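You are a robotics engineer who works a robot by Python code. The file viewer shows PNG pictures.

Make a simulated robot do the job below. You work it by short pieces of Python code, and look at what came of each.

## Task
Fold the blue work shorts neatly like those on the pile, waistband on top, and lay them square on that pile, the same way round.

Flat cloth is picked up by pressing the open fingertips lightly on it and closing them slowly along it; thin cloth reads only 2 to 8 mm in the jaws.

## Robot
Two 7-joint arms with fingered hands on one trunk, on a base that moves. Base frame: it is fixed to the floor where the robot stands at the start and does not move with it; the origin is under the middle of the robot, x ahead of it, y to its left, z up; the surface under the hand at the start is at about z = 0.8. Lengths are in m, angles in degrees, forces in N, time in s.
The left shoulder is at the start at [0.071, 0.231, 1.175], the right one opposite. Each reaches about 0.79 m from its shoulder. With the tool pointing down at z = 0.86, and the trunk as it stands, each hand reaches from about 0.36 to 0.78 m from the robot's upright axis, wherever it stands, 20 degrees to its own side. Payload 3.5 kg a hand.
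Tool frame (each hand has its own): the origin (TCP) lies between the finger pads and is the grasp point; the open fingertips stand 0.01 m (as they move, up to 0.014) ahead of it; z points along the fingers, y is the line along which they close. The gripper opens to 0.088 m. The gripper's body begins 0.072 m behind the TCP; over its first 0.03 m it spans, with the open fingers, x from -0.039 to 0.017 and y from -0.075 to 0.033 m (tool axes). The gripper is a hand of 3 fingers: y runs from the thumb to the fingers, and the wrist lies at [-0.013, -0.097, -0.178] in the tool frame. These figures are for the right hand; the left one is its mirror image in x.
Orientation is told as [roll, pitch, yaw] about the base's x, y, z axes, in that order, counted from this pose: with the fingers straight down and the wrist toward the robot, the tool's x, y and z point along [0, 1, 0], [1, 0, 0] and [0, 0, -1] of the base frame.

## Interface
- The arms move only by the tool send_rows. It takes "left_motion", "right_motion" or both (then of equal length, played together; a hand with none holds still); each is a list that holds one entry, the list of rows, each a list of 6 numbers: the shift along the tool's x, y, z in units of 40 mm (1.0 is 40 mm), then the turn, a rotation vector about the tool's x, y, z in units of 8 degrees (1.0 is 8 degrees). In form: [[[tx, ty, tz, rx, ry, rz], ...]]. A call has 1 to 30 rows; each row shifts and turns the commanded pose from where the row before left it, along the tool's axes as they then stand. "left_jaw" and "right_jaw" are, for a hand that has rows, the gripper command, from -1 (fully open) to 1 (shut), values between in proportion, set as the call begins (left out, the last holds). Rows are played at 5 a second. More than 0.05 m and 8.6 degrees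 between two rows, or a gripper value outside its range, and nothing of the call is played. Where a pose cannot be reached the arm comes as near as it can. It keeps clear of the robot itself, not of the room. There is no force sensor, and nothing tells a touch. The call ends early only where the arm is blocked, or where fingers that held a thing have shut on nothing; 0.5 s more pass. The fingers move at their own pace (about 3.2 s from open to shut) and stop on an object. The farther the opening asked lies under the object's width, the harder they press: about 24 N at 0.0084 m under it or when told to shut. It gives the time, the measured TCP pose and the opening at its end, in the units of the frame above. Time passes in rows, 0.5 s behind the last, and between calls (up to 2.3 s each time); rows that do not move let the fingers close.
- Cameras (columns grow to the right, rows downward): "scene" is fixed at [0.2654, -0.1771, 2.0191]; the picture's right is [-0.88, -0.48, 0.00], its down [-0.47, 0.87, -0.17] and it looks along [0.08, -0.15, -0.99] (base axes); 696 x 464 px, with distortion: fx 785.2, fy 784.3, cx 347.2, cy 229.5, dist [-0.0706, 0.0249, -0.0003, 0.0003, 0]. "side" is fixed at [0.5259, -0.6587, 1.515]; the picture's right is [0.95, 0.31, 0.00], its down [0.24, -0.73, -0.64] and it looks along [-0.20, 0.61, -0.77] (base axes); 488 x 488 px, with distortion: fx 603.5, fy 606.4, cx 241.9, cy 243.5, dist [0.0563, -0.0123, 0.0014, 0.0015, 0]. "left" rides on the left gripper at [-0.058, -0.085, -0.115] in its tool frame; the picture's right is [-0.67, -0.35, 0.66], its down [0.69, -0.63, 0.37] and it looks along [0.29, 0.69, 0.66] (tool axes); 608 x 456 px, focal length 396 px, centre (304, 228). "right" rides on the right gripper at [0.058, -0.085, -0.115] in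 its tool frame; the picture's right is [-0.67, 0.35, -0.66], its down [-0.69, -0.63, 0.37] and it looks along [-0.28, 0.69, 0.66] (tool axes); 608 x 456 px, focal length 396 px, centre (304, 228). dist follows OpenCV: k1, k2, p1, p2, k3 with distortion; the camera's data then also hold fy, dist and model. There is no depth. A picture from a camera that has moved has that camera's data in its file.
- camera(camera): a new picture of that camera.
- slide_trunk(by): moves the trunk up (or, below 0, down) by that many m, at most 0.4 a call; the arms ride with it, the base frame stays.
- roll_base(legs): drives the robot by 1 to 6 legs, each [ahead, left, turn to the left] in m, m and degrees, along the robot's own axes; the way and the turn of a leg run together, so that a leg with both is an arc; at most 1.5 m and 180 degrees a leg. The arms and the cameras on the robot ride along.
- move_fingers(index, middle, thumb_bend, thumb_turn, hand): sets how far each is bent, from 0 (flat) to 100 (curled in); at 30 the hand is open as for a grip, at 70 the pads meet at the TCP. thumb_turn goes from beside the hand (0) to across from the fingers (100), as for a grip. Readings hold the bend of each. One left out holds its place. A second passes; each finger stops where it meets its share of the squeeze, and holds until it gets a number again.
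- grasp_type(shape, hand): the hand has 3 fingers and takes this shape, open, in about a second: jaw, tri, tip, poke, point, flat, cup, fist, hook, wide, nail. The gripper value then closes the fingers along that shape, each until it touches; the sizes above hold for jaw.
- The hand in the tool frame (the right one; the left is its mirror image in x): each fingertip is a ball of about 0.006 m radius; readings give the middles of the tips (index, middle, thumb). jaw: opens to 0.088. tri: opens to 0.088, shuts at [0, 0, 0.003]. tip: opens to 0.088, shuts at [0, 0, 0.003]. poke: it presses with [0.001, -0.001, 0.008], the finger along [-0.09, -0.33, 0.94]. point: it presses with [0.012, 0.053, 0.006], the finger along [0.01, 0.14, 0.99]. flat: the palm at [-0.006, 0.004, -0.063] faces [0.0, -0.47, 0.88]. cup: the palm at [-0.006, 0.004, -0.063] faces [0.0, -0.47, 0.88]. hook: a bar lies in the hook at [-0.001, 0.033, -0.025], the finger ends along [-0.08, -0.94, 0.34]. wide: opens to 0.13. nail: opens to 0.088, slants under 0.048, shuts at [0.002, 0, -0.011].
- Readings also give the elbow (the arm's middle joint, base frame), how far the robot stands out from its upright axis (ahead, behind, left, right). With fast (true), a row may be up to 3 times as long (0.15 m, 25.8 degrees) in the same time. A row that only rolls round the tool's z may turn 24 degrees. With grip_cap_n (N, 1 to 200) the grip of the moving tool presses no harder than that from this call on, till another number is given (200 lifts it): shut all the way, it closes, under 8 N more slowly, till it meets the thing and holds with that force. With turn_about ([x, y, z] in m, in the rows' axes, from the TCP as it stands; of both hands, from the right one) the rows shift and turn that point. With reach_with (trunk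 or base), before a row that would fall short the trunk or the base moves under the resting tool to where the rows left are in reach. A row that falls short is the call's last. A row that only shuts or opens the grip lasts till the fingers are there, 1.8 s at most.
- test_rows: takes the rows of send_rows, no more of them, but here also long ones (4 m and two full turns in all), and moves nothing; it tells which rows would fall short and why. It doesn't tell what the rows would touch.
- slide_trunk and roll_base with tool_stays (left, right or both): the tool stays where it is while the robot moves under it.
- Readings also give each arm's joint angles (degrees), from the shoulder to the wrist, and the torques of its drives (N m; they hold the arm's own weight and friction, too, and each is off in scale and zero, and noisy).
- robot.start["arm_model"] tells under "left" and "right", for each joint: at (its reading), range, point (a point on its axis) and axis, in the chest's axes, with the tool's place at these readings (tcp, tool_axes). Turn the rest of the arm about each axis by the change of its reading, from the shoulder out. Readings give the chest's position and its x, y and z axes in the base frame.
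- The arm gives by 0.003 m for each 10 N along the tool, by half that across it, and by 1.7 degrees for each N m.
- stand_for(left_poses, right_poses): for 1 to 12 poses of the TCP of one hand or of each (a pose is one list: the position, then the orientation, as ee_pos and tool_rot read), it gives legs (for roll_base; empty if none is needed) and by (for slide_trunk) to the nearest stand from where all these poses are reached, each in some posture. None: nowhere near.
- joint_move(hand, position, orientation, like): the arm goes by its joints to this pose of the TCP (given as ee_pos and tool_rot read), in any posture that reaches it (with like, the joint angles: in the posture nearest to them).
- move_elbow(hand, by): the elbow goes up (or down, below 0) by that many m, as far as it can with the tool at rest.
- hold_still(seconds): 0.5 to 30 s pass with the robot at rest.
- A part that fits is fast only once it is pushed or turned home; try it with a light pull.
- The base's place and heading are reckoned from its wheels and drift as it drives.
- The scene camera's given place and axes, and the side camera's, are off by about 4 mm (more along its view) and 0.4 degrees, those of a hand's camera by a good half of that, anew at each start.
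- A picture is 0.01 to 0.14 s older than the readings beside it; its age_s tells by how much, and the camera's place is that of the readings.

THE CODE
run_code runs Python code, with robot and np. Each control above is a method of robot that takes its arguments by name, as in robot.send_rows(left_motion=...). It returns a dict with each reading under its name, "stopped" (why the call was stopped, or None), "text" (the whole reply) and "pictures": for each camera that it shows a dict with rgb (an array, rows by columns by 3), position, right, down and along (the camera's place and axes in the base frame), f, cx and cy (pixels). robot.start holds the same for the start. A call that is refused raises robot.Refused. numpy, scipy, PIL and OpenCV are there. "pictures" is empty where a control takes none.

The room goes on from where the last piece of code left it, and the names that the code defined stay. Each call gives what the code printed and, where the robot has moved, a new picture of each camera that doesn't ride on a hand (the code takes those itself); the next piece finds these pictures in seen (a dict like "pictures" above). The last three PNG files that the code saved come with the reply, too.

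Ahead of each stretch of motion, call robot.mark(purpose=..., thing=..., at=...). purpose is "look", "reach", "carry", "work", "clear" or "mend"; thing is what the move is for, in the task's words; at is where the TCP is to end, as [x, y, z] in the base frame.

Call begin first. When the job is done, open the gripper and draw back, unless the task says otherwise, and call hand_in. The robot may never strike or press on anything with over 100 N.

Request:
begin()

```text
The code runs in /workdir/runs/start0.
time: 0.0
left_ee_pos: [0.4617, -0.0733, 1.1247]
left_tool_rot: [0.0, 0.2, 0.0]
left_gripper_width: 0.0876
left_shape: jaw
left_bend: [30.0, 30.0, 30.0, 97.0]
left_fingertips: [[-0.0051, 0.0492, 0.002], [0.0087, 0.05, 0.0036], [-0.0001, -0.0505, 0.0011]]
left_joint angles: [125.1, 32.1, -81.7, 97.4, 113.8, -102.1, 125.2]
left_joint torques: [11.92, 3.4, 6.33, -1.14, -0.4, -0.12, -0.03]
left_elbow: [0.335, 0.227, 1.322]
right_ee_pos: [0.363, -0.4277, 1.1249]
right_tool_rot: [0.0, 0.1, 0.0]
right_gripper_width: 0.0876
right_shape: jaw
right_bend: [30.0, 30.0, 30.0, 97.0]
right_fingertips: [[0.0054, 0.0494, 0.0027], [-0.0092, 0.05, 0.0037], [0.0003, -0.049, 0.0012]]
right_joint angles: [78.3, 133.8, -60.5, 126.8, 126.1, -63.9, 37.0]
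right_joint torques: [1.68, 2.78, 6.37, -3.5, -0.04, 0.3, 0.0]
right_elbow: [-0.018, -0.493, 1.291]
trunk travel left (down, up): [-0.228, 0.226]
robot x, y, heading: [-0.0031, 0.0002, -0.2]
stands out: [0.53, 0.23, 0.3, 0.57]
chest position: [0.0136, -0.002, 1.1514]
chest axes: [[0.9904, 0.0003, -0.138], [0.0, 1.0, 0.0017], [0.138, -0.0017, 0.9904]]
at 0 s; pictures: scene, side
```

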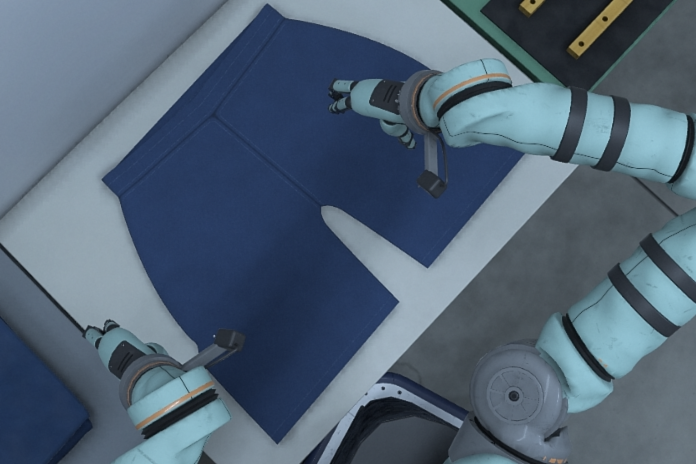

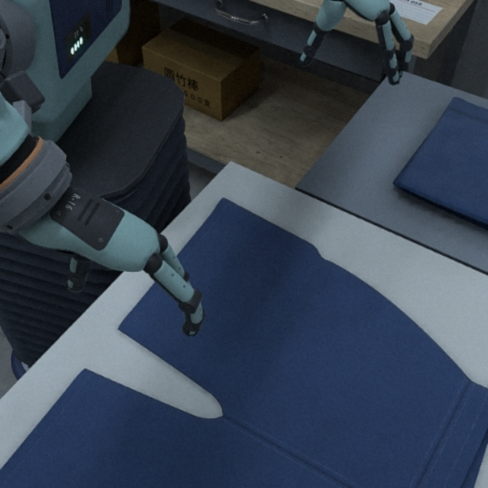

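```python
from PIL import Image
import os
print(os.getcwd())
print(robot.start.keys())
P={}
for c in ['scene','side','left','right']:
    r=robot.camera(camera=c)
    p=r['pictures'][c]
    P[c]=p
    print(c,{k:v for k,v in p.items() if k!='rgb'})
    Image.fromarray(p['rgb']).save(f'{c}0.png')
print(robot.start['arm_model'])
```

```text
/workdir/runs/start0
dict_keys(['stopped', 'text', 'time', 'left_ee_pos', 'left_tool_rot', 'left_gripper_width', 'left_shape', 'left_bend', 'left_fingertips', 'left_joint angles', 'left_joint torques', 'left_elbow', 'right_ee_pos', 'right_tool_rot', 'right_gripper_width', 'right_shape', 'right_bend', 'right_fingertips', 'right_joint angles', 'right_joint torques', 'right_elbow', 'trunk travel left (down, up)', 'robot x, y, heading', 'stands out', 'chest position', 'chest axes', 'pictures', 'arm_model'])
scene {'position': array([ 0.2654, -0.1771,  2.0191]), 'right': array([-0.8782, -0.4783,  0.    ]), 'down': array([-0.4717,  0.866 , -0.1657]), 'along': array([ 0.0793, -0.1455, -0.9862]), 'f': 785.2, 'cx': 347.2, 'cy': 229.5, 'fy': 784.3, 'dist': array([-0.0706,  0.0249, -0.0003,  0.0003,  0.    ]), 'model': 'radial', 'age_s': 0.102}
side {'position': array([ 0.5259, -0.6587,  1.515 ]), 'right': array([0.9514, 0.3079, 0.    ]), 'down': array([ 0.2368, -0.7318, -0.6391]), 'along': array([-0.1968,  0.6081, -0.7691]), 'f': 603.5, 'cx': 241.9, 'cy': 243.5, 'fy': 606.4, 'dist': array([ 0.0563, -0.0123,  0.0014,  0.0015,  0.    ]), 'model': 'radial', 'age_s': 0.092}
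left {'position': array([ 0.3769, -0.1321,  1.2412]), 'right': array([-0.3525, -0.6676, -0.6558]), 'down': array([-0.6297,  0.6876, -0.3615]), 'along': array([ 0.6923,  0.2855, -0.6628]), 'f': 395.8, 'cx': 304.0, 'cy': 228.0, 'age_s': 0.106}
right {'position': array([ 0.278 , -0.3701,  1.2408]), 'right': array([ 0.349 , -0.6722,  0.653 ]), 'down': array([-0.6318, -0.6834, -0.3658]), 'along': array([ 0.6922, -0.2849, -0.6632]), 'f': 395.8, 'cx': 304.0, 'cy': 228.0, 'age_s': 0.101}
{'left': {'at': [125.12, 32.09, -81.68, 97.37, 113.75, -102.13, 125.24], 'range': [[-66.0, 170.0], [-23.0, 147.0], [-147.0, 147.0], [2.0, 144.0], [-164.0, 164.0], [-164.0, 164.0], [-172.0, 172.0]], 'point': [[0.0373, 0.175, 0.0006], [0.0536, 0.2331, 0.0305], [0.1249, 0.2406, 0.0855], [0.2948, 0.2292, 0.213], [0.3199, 0.137, 0.2207], [0.3243, -0.0563, 0.2002], [0.3631, -0.0564, 0.1613]], 'axis': [[0.0004, -0.9558, -0.2939], [-0.5771, -0.2403, 0.7805], [-0.7891, -0.0822, -0.6087], [0.6015, 0.0977, -0.7929], [-0.0224, 0.9942, 0.1055], [-0.854, 0.4994, -0.1463], [-0.7059, 0.0021, 0.7084]], 'slides': [False, False, False, False, False, False, False], 'tcp': [0.4447, -0.0695, 0.0374], 'tool_axes': [[0.0001, 1.0, -0.0028], [0.9905, 0.0003, 0.1374], [0.1374, -0.0028, -0.9905]]}, 'right': {'at': [78.26, 133.84, -60.5, 126.85, 126.13, -63.87, 36.96], 'range': [[-66.0, 170.0], [-23.0, 147.0], [-147.0, 147.0], [2.0, 144.0], [-164.0, 164.0], [-164.0, 164.0], [-172.0, 172.0]], 'point': [[0.0373, -0.171, 0.0012], [0.0567, -0.2337, 0.0165], [0.0169, -0.3084, 0.0483], [-0.051, -0.4905, 0.1348], [0.0409, -0.4893, 0.1623], [0.2261, -0.4361, 0.1877], [0.265, -0.4362, 0.1488]], 'axis': [[-0.0009, -0.9548, 0.2971], [-0.2015, -0.2909, -0.9353], [-0.4402, -0.8261, 0.3517], [-0.2555, 0.4908, 0.833], [0.9528, 0.2739, 0.1309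], [0.7216, -0.6921, 0.0161], [0.7069, -0.0021, -0.7074]], 'slides': [False, False, False, False, False, False, False], 'tcp': [0.3468, -0.4239, 0.025], 'tool_axes': [[0.0002, 1.0, -0.0027], [0.9903, 0.0002, 0.1388], [0.1388, -0.0028, -0.9903]]}}
at 0 s; pictures: side0.png, left0.png, right0.png
```

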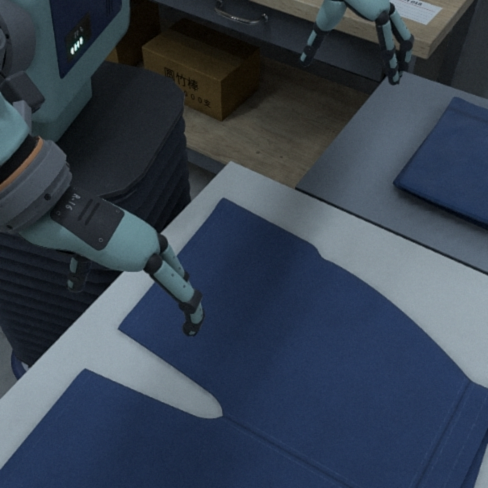

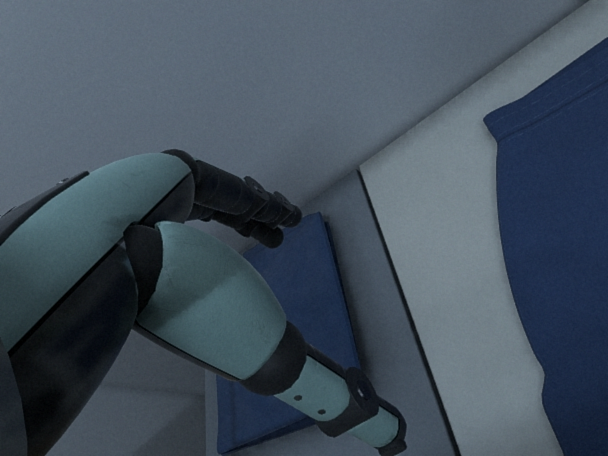

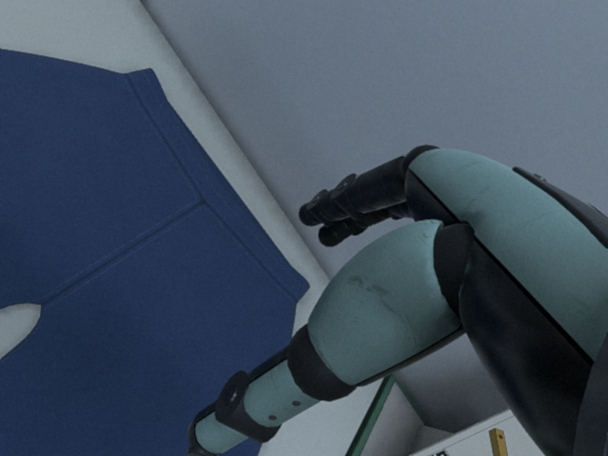

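```python
import cv2
from scipy.spatial.transform import Rotation as Rot
def camR(p):
    R=np.array([p['right'],p['down'],p['along']],float)
    u,s,vt=np.linalg.svd(R); return u@vt
def proj(p,X):
    X=np.asarray(X,float); sh=X.shape[:-1]
    Y=(X.reshape(-1,3)-np.array(p['position']))@camR(p).T
    z=Y[:,2]; x=Y[:,0]/z; y=Y[:,1]/z
    bad=z<=0.01
    if 'dist' in p:
        k1,k2,p1,p2,k3=p['dist']; r2=x*x+y*y
        bad|=r2>0.6
        d=1+k1*r2+k2*r2**2+k3*r2**3
        x,y=x*d+2*p1*x*y+p2*(r2+2*x*x), y*d+p1*(r2+2*y*y)+2*p2*x*y
    u=p['f']*x+p['cx']; v=p.get('fy',p['f'])*y+p['cy']
    u[bad]=-1e4; v[bad]=-1e4
    return np.stack([u,v],-1).reshape(sh+(2,))
def ray(p,uv):
    K=np.array([[p['f'],0,p['cx']],[0,p.get('fy',p['f']),p['cy']],[0,0,1.]])
    d=np.array(p.get('dist',np.zeros(5)),float)
    q=cv2.undistortPoints(np.array([[uv]],float),K,d)[0,0]
    v=camR(p).T@np.array([q[0],q[1],1.]); return np.array(p['position'],float),v/np.linalg.norm(v)
def onz(p,uv,z):
    o,v=ray(p,uv); return o+v*(z-o[2])/v[2]
def tri(*obs):
    A=np.zeros((3,3));b=np.zeros(3);rs=[]
    for p,uv in obs:
        o,v=ray(p,uv);M=np.eye(3)-np.outer(v,v);A+=M;b+=M@o;rs.append((o,M))
    X=np.linalg.solve(A,b); return X,[float(np.linalg.norm(M@(X-o))) for o,M in rs]
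def ortho(p,z,xr=(0.0,1.1),yr=(-0.8,0.7),res=0.0015,gain=1.4,grid=True):
    xs=np.arange(xr[1],xr[0],-res); ys=np.arange(yr[1],yr[0],-res)
    X,Y=np.meshgrid(xs,ys,indexing='ij')
    uv=proj(p,np.stack([X,Y,np.full_like(X,z)],-1)).astype(np.float32)
    im=cv2.remap(p['rgb'],uv[...,0],uv[...,1],cv2.INTER_CUBIC)
    im=np.clip(im.astype(float)*gain,0,255).astype(np.uint8)
    if grid:
        ov=im.copy()
        for x in np.arange(np.ceil(xr[0]*10)/10,xr[1],0.1):
            r=int(round((xr[1]-x)/res)); cv2.line(ov,(0,r),(im.shape[1],r),(255,255,0),1); cv2.putText(im,f'{x:.1f}',(2,r-2),0,0.4,(255,255,0),1)
        for y in np.arange(np.ceil(yr[0]*10)/10,yr[1],0.1):
            c=int(round((yr[1]-y)/res)); cv2.line(ov,(c,0),(c,im.shape[0]),(255,255,0),1); cv2.putText(im,f'{y:.1f}',(c+2,12),0,0.4,(255,255,0),1)
        im=cv2.addWeighted(ov,0.25,im,0.75,0)
    return im
def save(im,n): Image.fromarray(im).save(n)
def zoom(p,box=None,s=2,gain=1.6):
    im=p['rgb'] if box is None else p['rgb'][box[1]:box[3],box[0]:box[2]]
    im=cv2.resize(im,None,fx=s,fy=s,interpolation=cv2.INTER_CUBIC)
    return np.clip(im.astype(float)*gain,0,255).astype(np.uint8)
save(ortho(P['scene'],0.8),'o1.png');save(ortho(P['side'],0.8),'o2.png');save(ortho(P['left'],0.8),'o3.png')
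```

```text
at 0 s; pictures: o1.png, o2.png, o3.png
```

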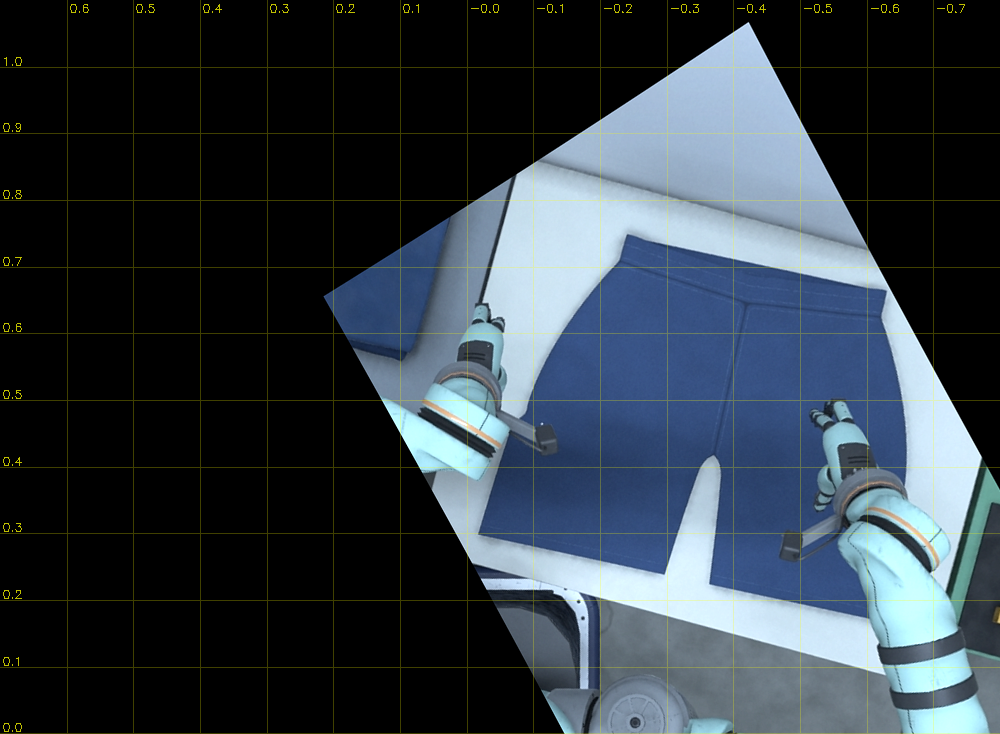

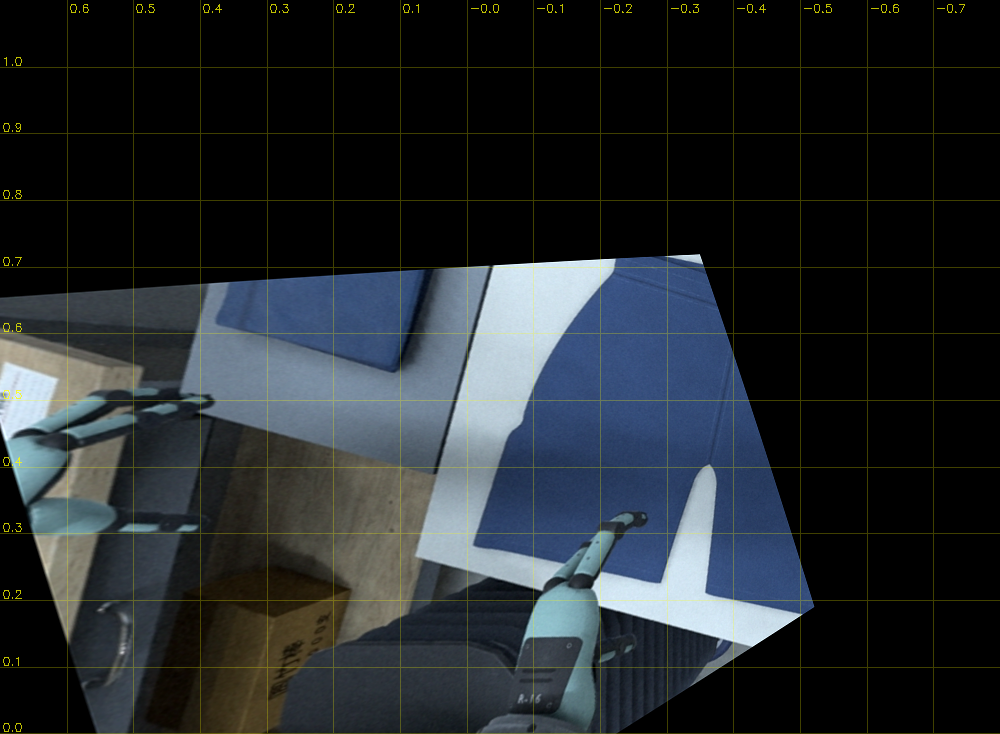

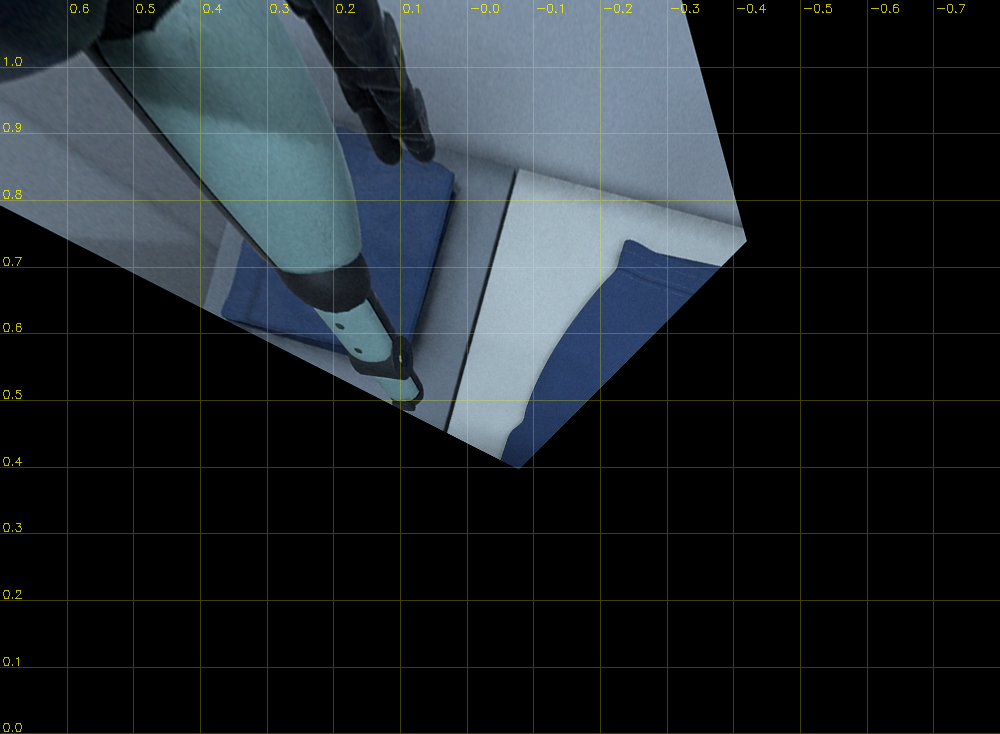

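```python
def avg(c,n=8):
    ps=[robot.camera(camera=c)['pictures'][c] for i in range(n)]
    p=dict(ps[-1]); p['rgb']=np.mean([q['rgb'] for q in ps],0).round().astype(np.uint8); return p
for c in P: P[c]=avg(c,6)
save(zoom(P['side'],(370,70,488,260),5,2.2),'z1.png')
save(zoom(P['left'],(190,180,420,456),4,2.4),'z2.png')
save(zoom(P['scene'],(0,290,140,464),5,2.0),'z3.png')
```

```text
at 0 s; pictures: z1.png, z2.png, z3.png
```

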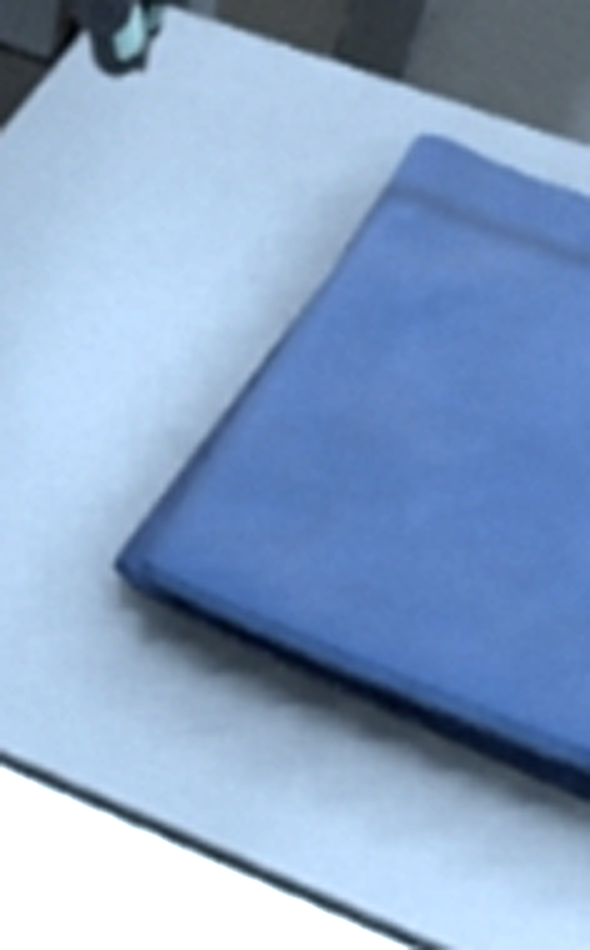

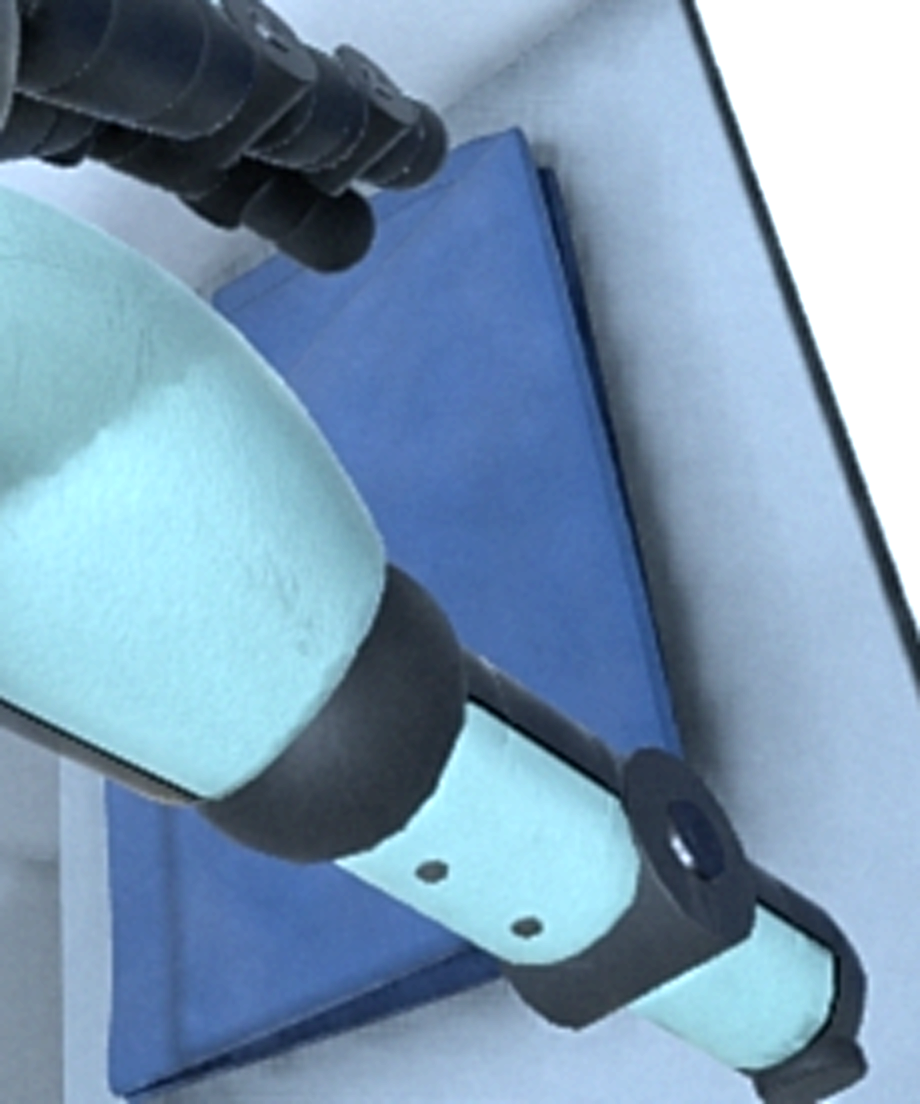

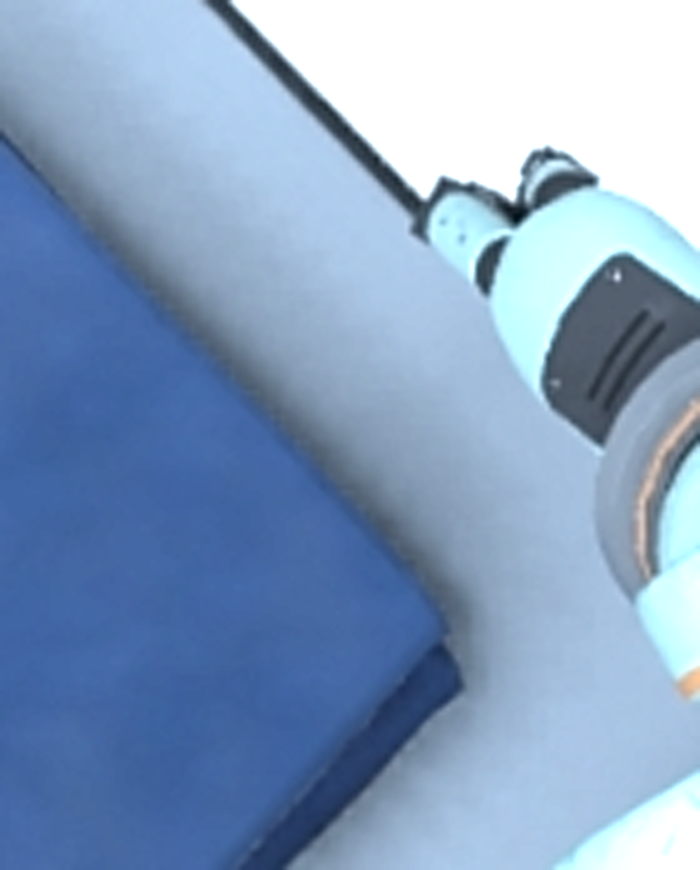

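```python
def enh(im,lo=None,hi=None,ch=2):
    g=im[...,ch].astype(float)
    m=(im[...,2].astype(int)-im[...,0]>25)&(im[...,2]>im[...,1]*1.3)
    if lo is None: lo,hi=np.percentile(g[m],[2,99.5])
    return np.clip((g-lo)/(hi-lo)*255,0,255).astype(np.uint8)
a=ortho(P['left'],0.82,(0.5,0.95),(-0.02,0.43),0.0006,1.0,False)
b=ortho(P['side'],0.82,(0.5,0.95),(-0.02,0.43),0.0006,1.0,False)
save(np.hstack([enh(a),enh(b)]),'z1.png')
save(zoom(P['scene'],None,2,1.5),'z2.png')
save(zoom(P['right'],(0,30,340,456),3,2.0),'z3.png')
```

```text
at 0 s; pictures: z1.png, z2.png, z3.png
```

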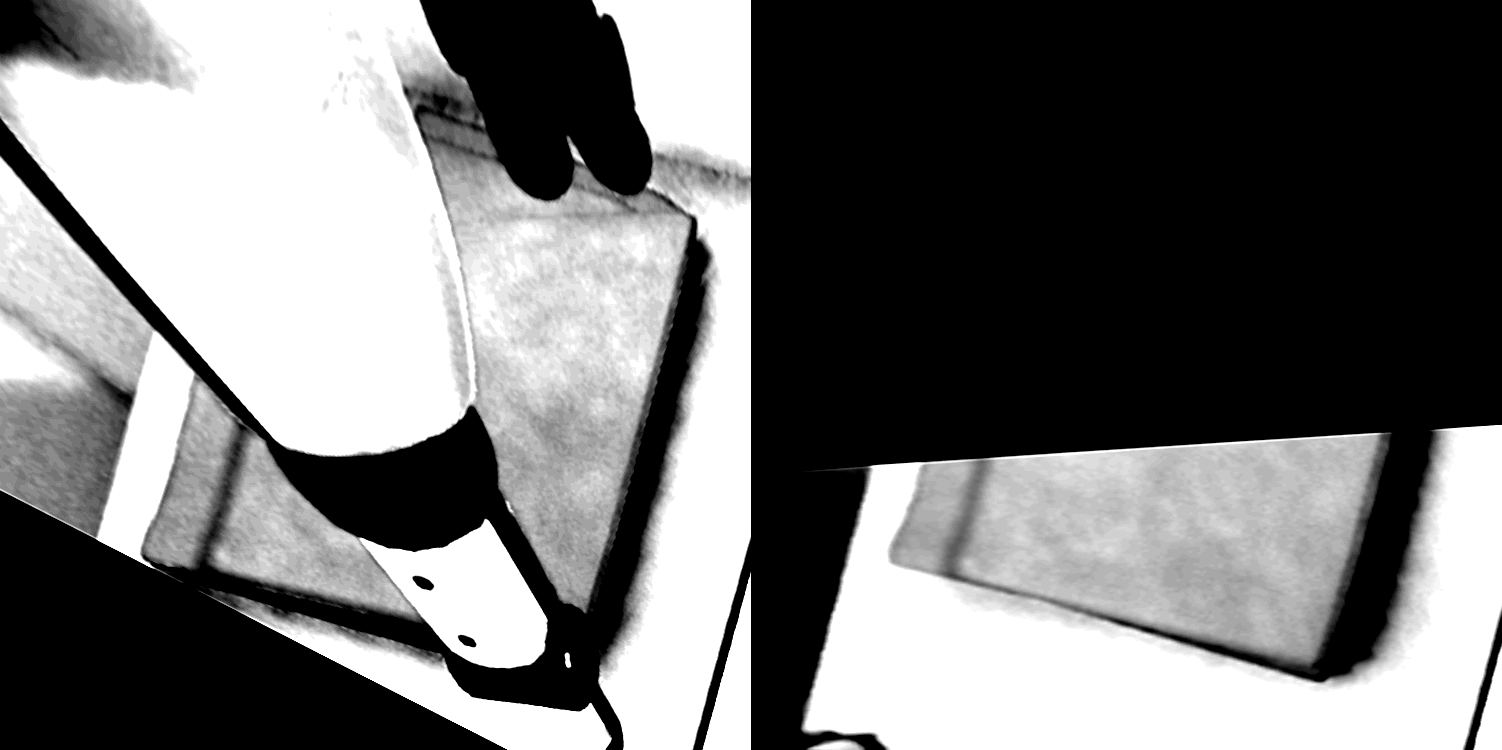

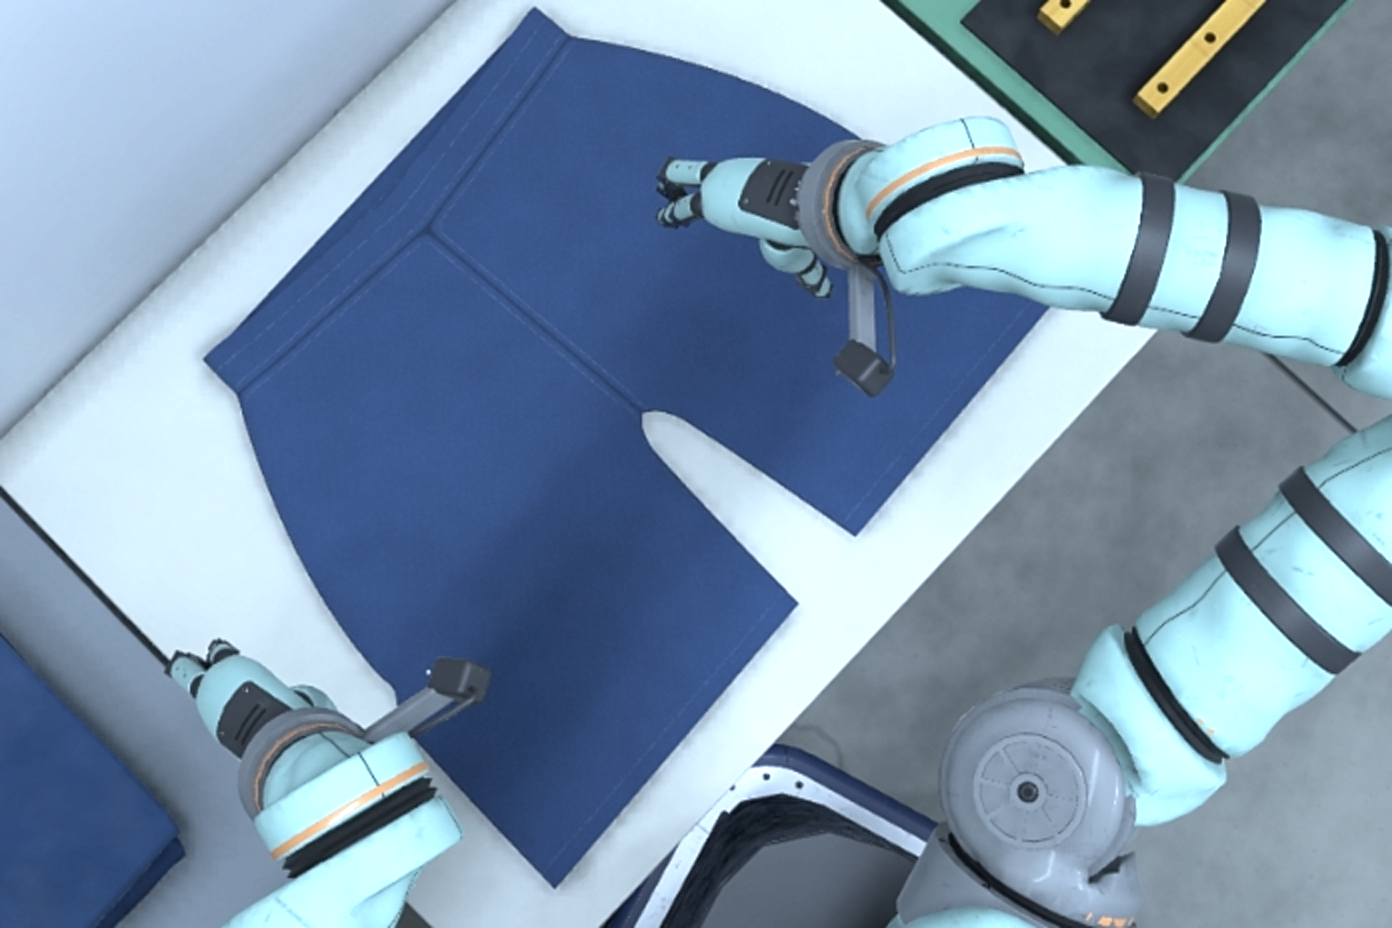

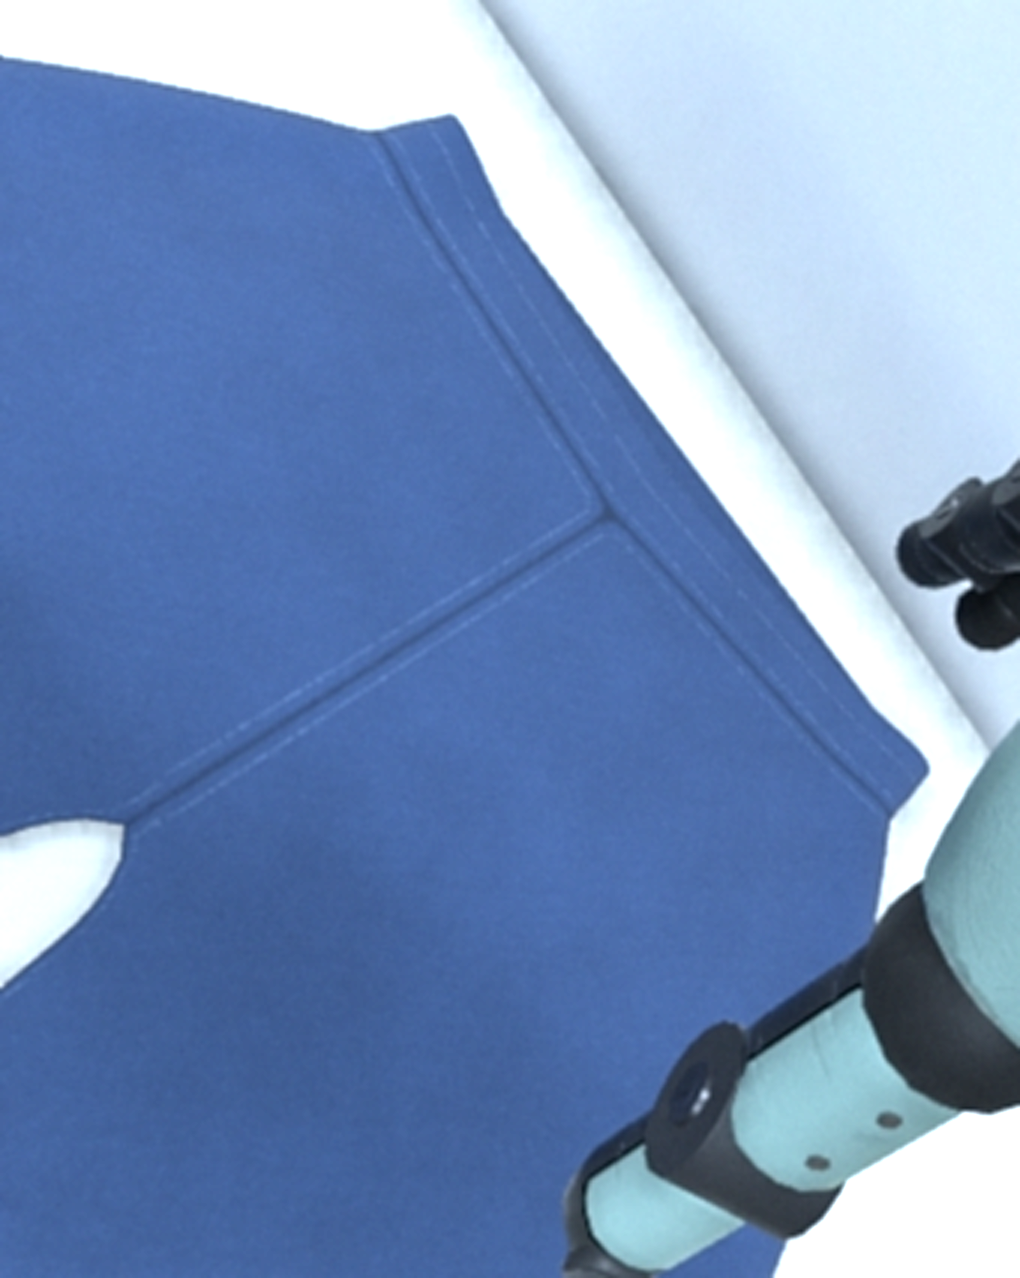

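```python
S,D,L,Rr=P['scene'],P['side'],P['left'],P['right']
def pr(n,*o):
    X,e=tri(*o); print(n,np.round(X,4),np.round(e,4)); return X
def h(x,y): return ((x+0.5)/2-0.5,(y+0.5)/2-0.5)
def r3(x,y): return ((x+0.5)/3-0.5,(y+0.5)/3-0.5+30)
pr('crotch',(S,h(642,412)),(D,(222.5,415.5)),(Rr,r3(127,824)))
pr('crotch SR',(S,h(642,412)),(Rr,r3(127,824)))
pr('crotch SD',(S,h(642,412)),(D,(222.5,415.5)))
pr('crotch DR',(D,(222.5,415.5)),(Rr,r3(127,824)))
pr('Lhem out',(S,h(555,888)),(D,(223,197.5)))
pr('Lhem in',(S,h(798,603)),(D,(118,328)))
pr('Rhem in',(S,h(856,536)),(D,(85,368.5)))
pr('band centre',(S,h(430,231)),(Rr,r3(608,516)))
pr('band L low',(S,h(241,396)),(Rr,r3(374,133)),(L,(497,141)),(D,(470,380)))
pr('band L top',(S,h(204,358)),(Rr,r3(456,115)),(L,(483,119)))
pr('band R low',(S,h(570,37)),(Rr,r3(890,817)))
pr('band R top',(S,h(535,7)),(Rr,r3(930,768)))
pr('pile near right top',(S,(445/5,290+640/5)),(D,(370+128/5,70+566/5)))
pr('pile near right bot',(S,(463/5,290+686/5)),(D,(370+118/5,70+570/5)))
pr('pile near left top',(L,(190+112/4,180+1090/4)),(D,(370+420/5,70+136/5)))
save(zoom(D,None,3,1.6),'z1.png')
save(zoom(L,(330,0,608,456),3,1.8),'z2.png')
```

```text
crotch [ 0.4093 -0.3652  0.8083] [0.0089 0.0034 0.0076]
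crotch SR [ 0.4122 -0.3647  0.8013] [0.0081 0.0081]
crotch SD [ 0.4121 -0.3694  0.8191] [0.0044 0.0044]
crotch DR [ 0.4057 -0.3608  0.7972] [0.002 0.002]
Lhem out [ 0.2935 -0.0216  0.816 ] [0.0055 0.0055]
Lhem in [ 0.2367 -0.2961  0.8167] [0.0032 0.0032]
Rhem in [ 0.222  -0.3631  0.8159] [0.0029 0.0029]
band centre [ 0.6433 -0.4146  0.7875] [0.0073 0.0073]
band L low [ 0.6933 -0.2237  0.8096] [0.0097 0.0059 0.0013 0.0041]
band L top [ 0.7392 -0.2354  0.8073] [0.008  0.0068 0.0048]
band R low [ 0.6333 -0.6251  0.7738] [0.0041 0.0041]
band R top [ 0.6707 -0.6313  0.7812] [0.0048 0.0048]
pile near right top [0.5539 0.0797 0.8322] [0.0084 0.0084]
pile near right bot [0.549  0.0932 0.8156] [0.0056 0.0056]
pile near left top [0.6127 0.3379 0.8253] [0.0003 0.0003]
at 0 s; pictures: z1.png, z2.png
```

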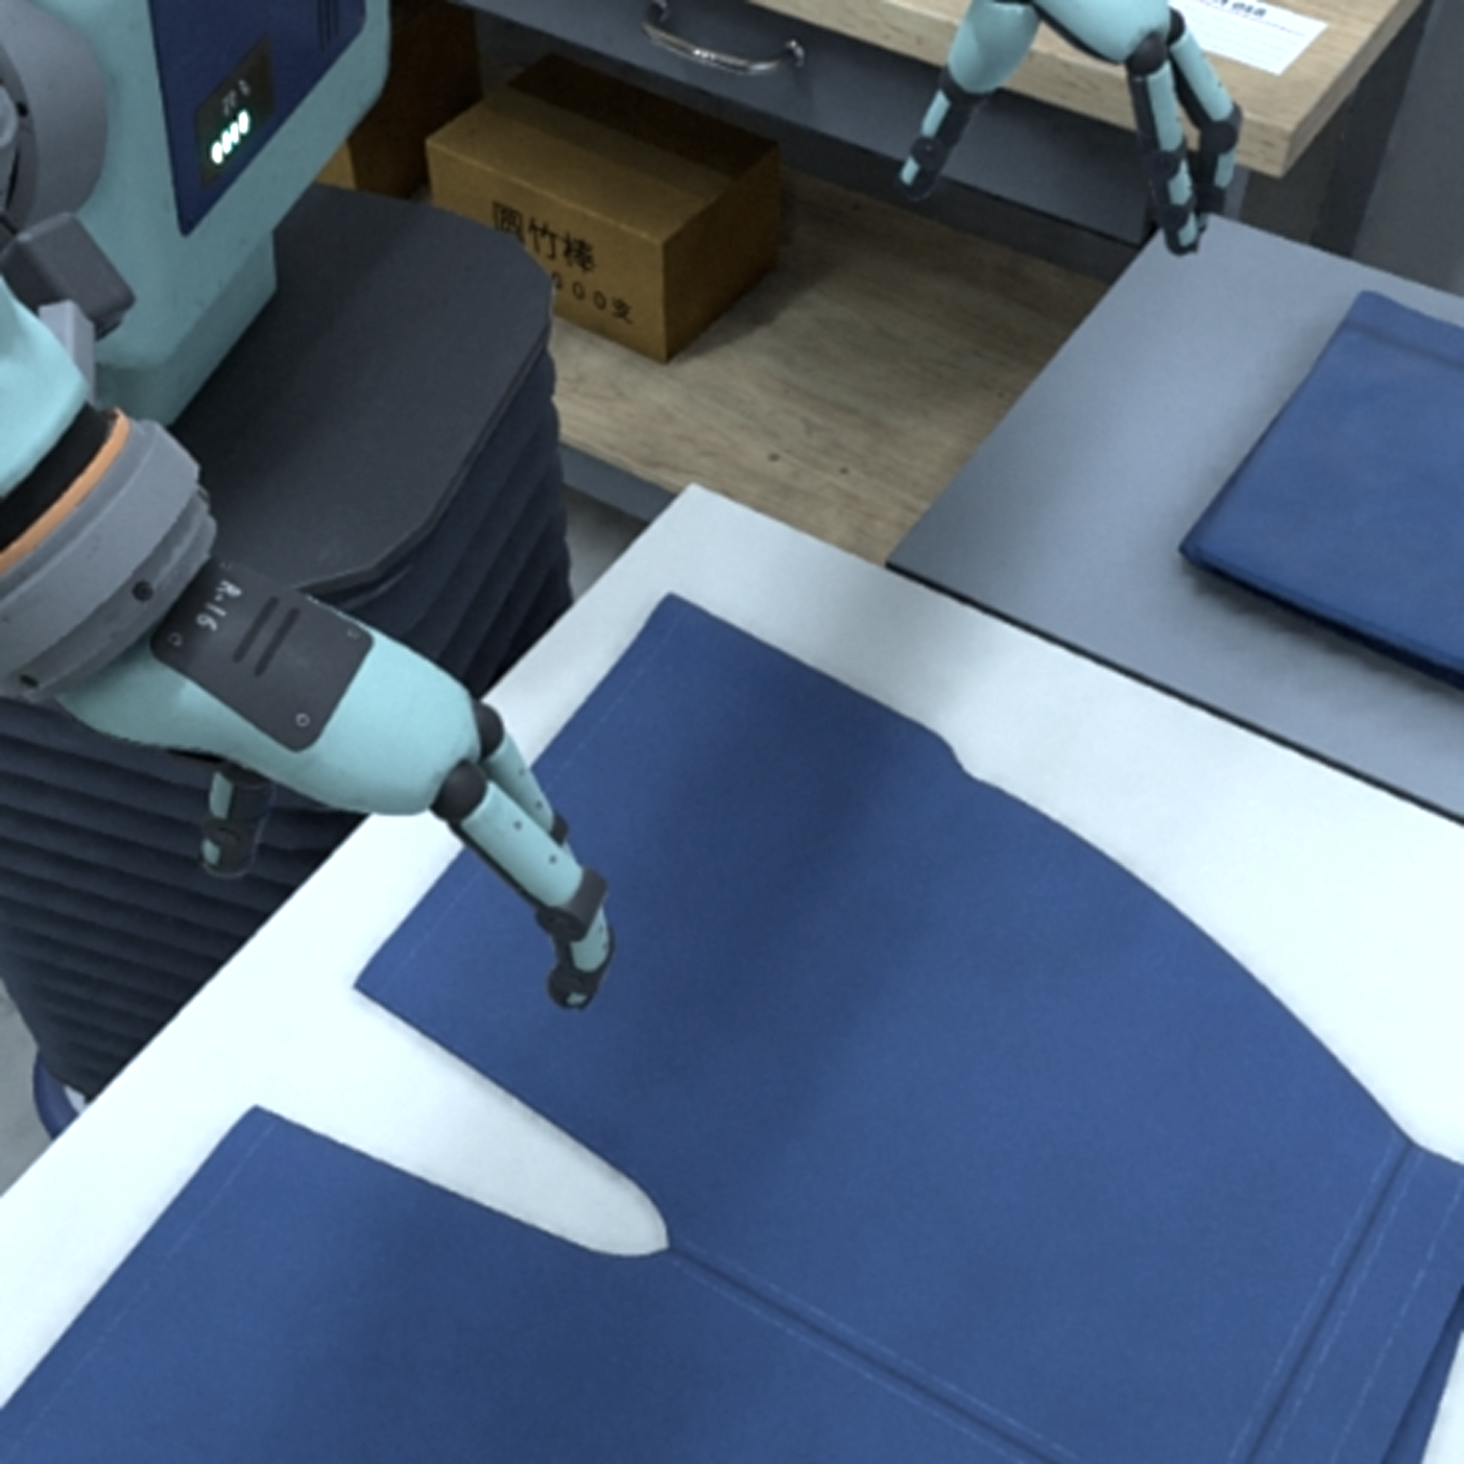

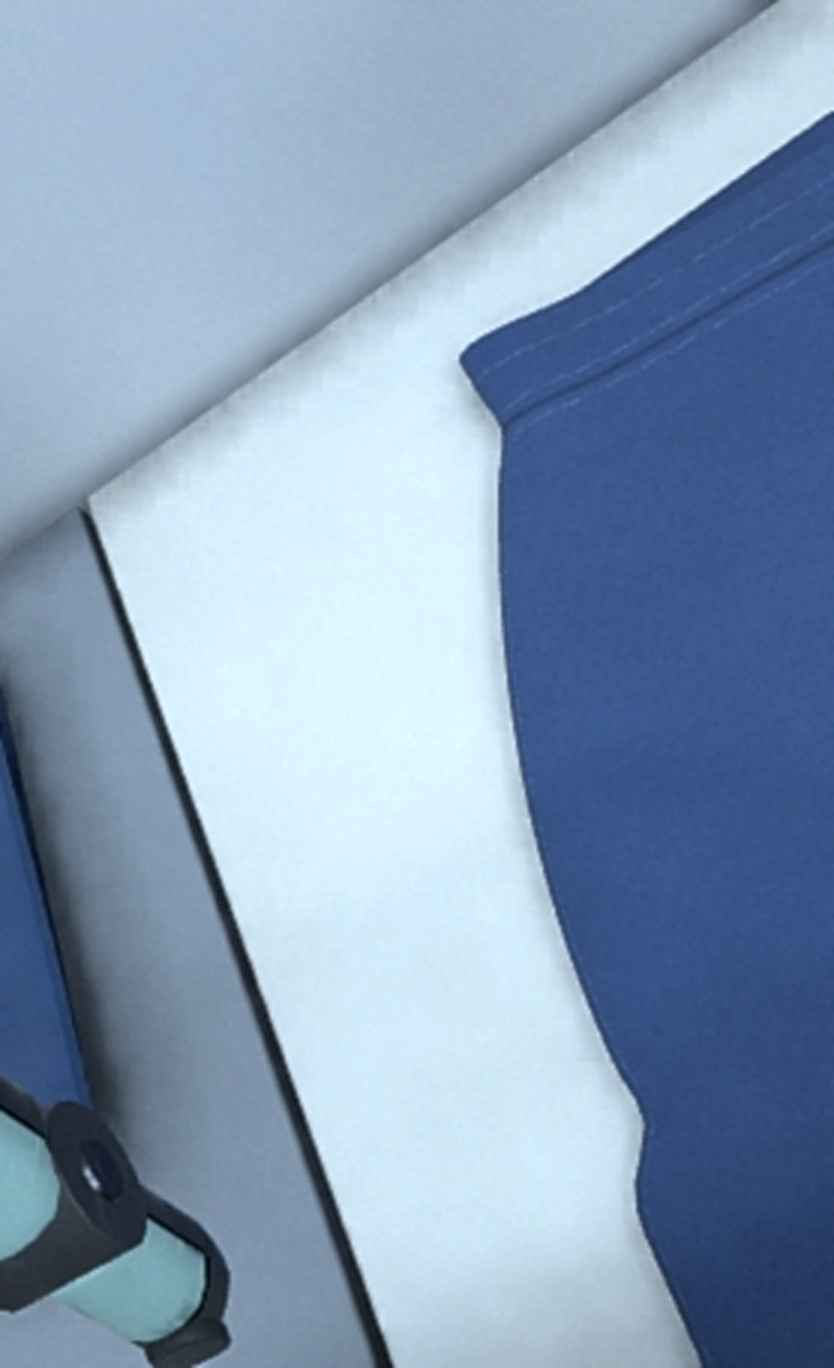

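```python
R0=np.array([[0,1,0],[1,0,0],[0,0,-1.]]).T
def Rtool(rpy): return Rot.from_euler('xyz',rpy,degrees=True).as_matrix()@R0
def rpy_of(R): return Rot.from_matrix(R@R0.T).as_euler('xyz',degrees=True)
def tips(st,hd):
    R=Rtool(st[hd+'_tool_rot']); return np.array(st[hd+'_ee_pos'])+np.array(st[hd+'_fingertips'])@R.T
st=robot.start
def crop(p,X,w=24,s=8,gain=2.2):
    uv=proj(p,X); c=np.round(uv).astype(int)
    im=cv2.copyMakeBorder(p['rgb'],100,100,100,100,0)
    if min(c)<-50 or c[0]>p['rgb'].shape[1]+50 or c[1]>p['rgb'].shape[0]+50: return np.zeros((2*w*s,2*w*s,3),np.uint8)
    im=im[c[1]+100-w:c[1]+100+w,c[0]+100-w:c[0]+100+w]
    im=np.clip(cv2.resize(im,None,fx=s,fy=s,interpolation=cv2.INTER_CUBIC)*gain,0,255).astype(np.uint8)
    q=(uv-c+w+0.5)*s-0.5
    r=0.006*p['f']/np.linalg.norm(X-p['position'])*s
    cv2.circle(im,(int(q[0]),int(q[1])),int(r),(255,0,0),1); cv2.circle(im,(int(q[0]),int(q[1])),2,(255,0,0),-1)
    return im
TL,TR=tips(st,'left'),tips(st,'right')
save(np.vstack([np.hstack([crop(D,X) for X in T]) for T in (TL,TR)]),'z1.png')
save(np.vstack([np.hstack([crop(S,X) for X in T]) for T in (TL,TR)]),'z2.png')
save(np.vstack([np.hstack([crop(p,X,32,6,3) for X in T]) for p,T in ((L,TL),(Rr,TR))]),'z3.png')
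```

```text
at 0 s; pictures: z1.png, z2.png, z3.png
```

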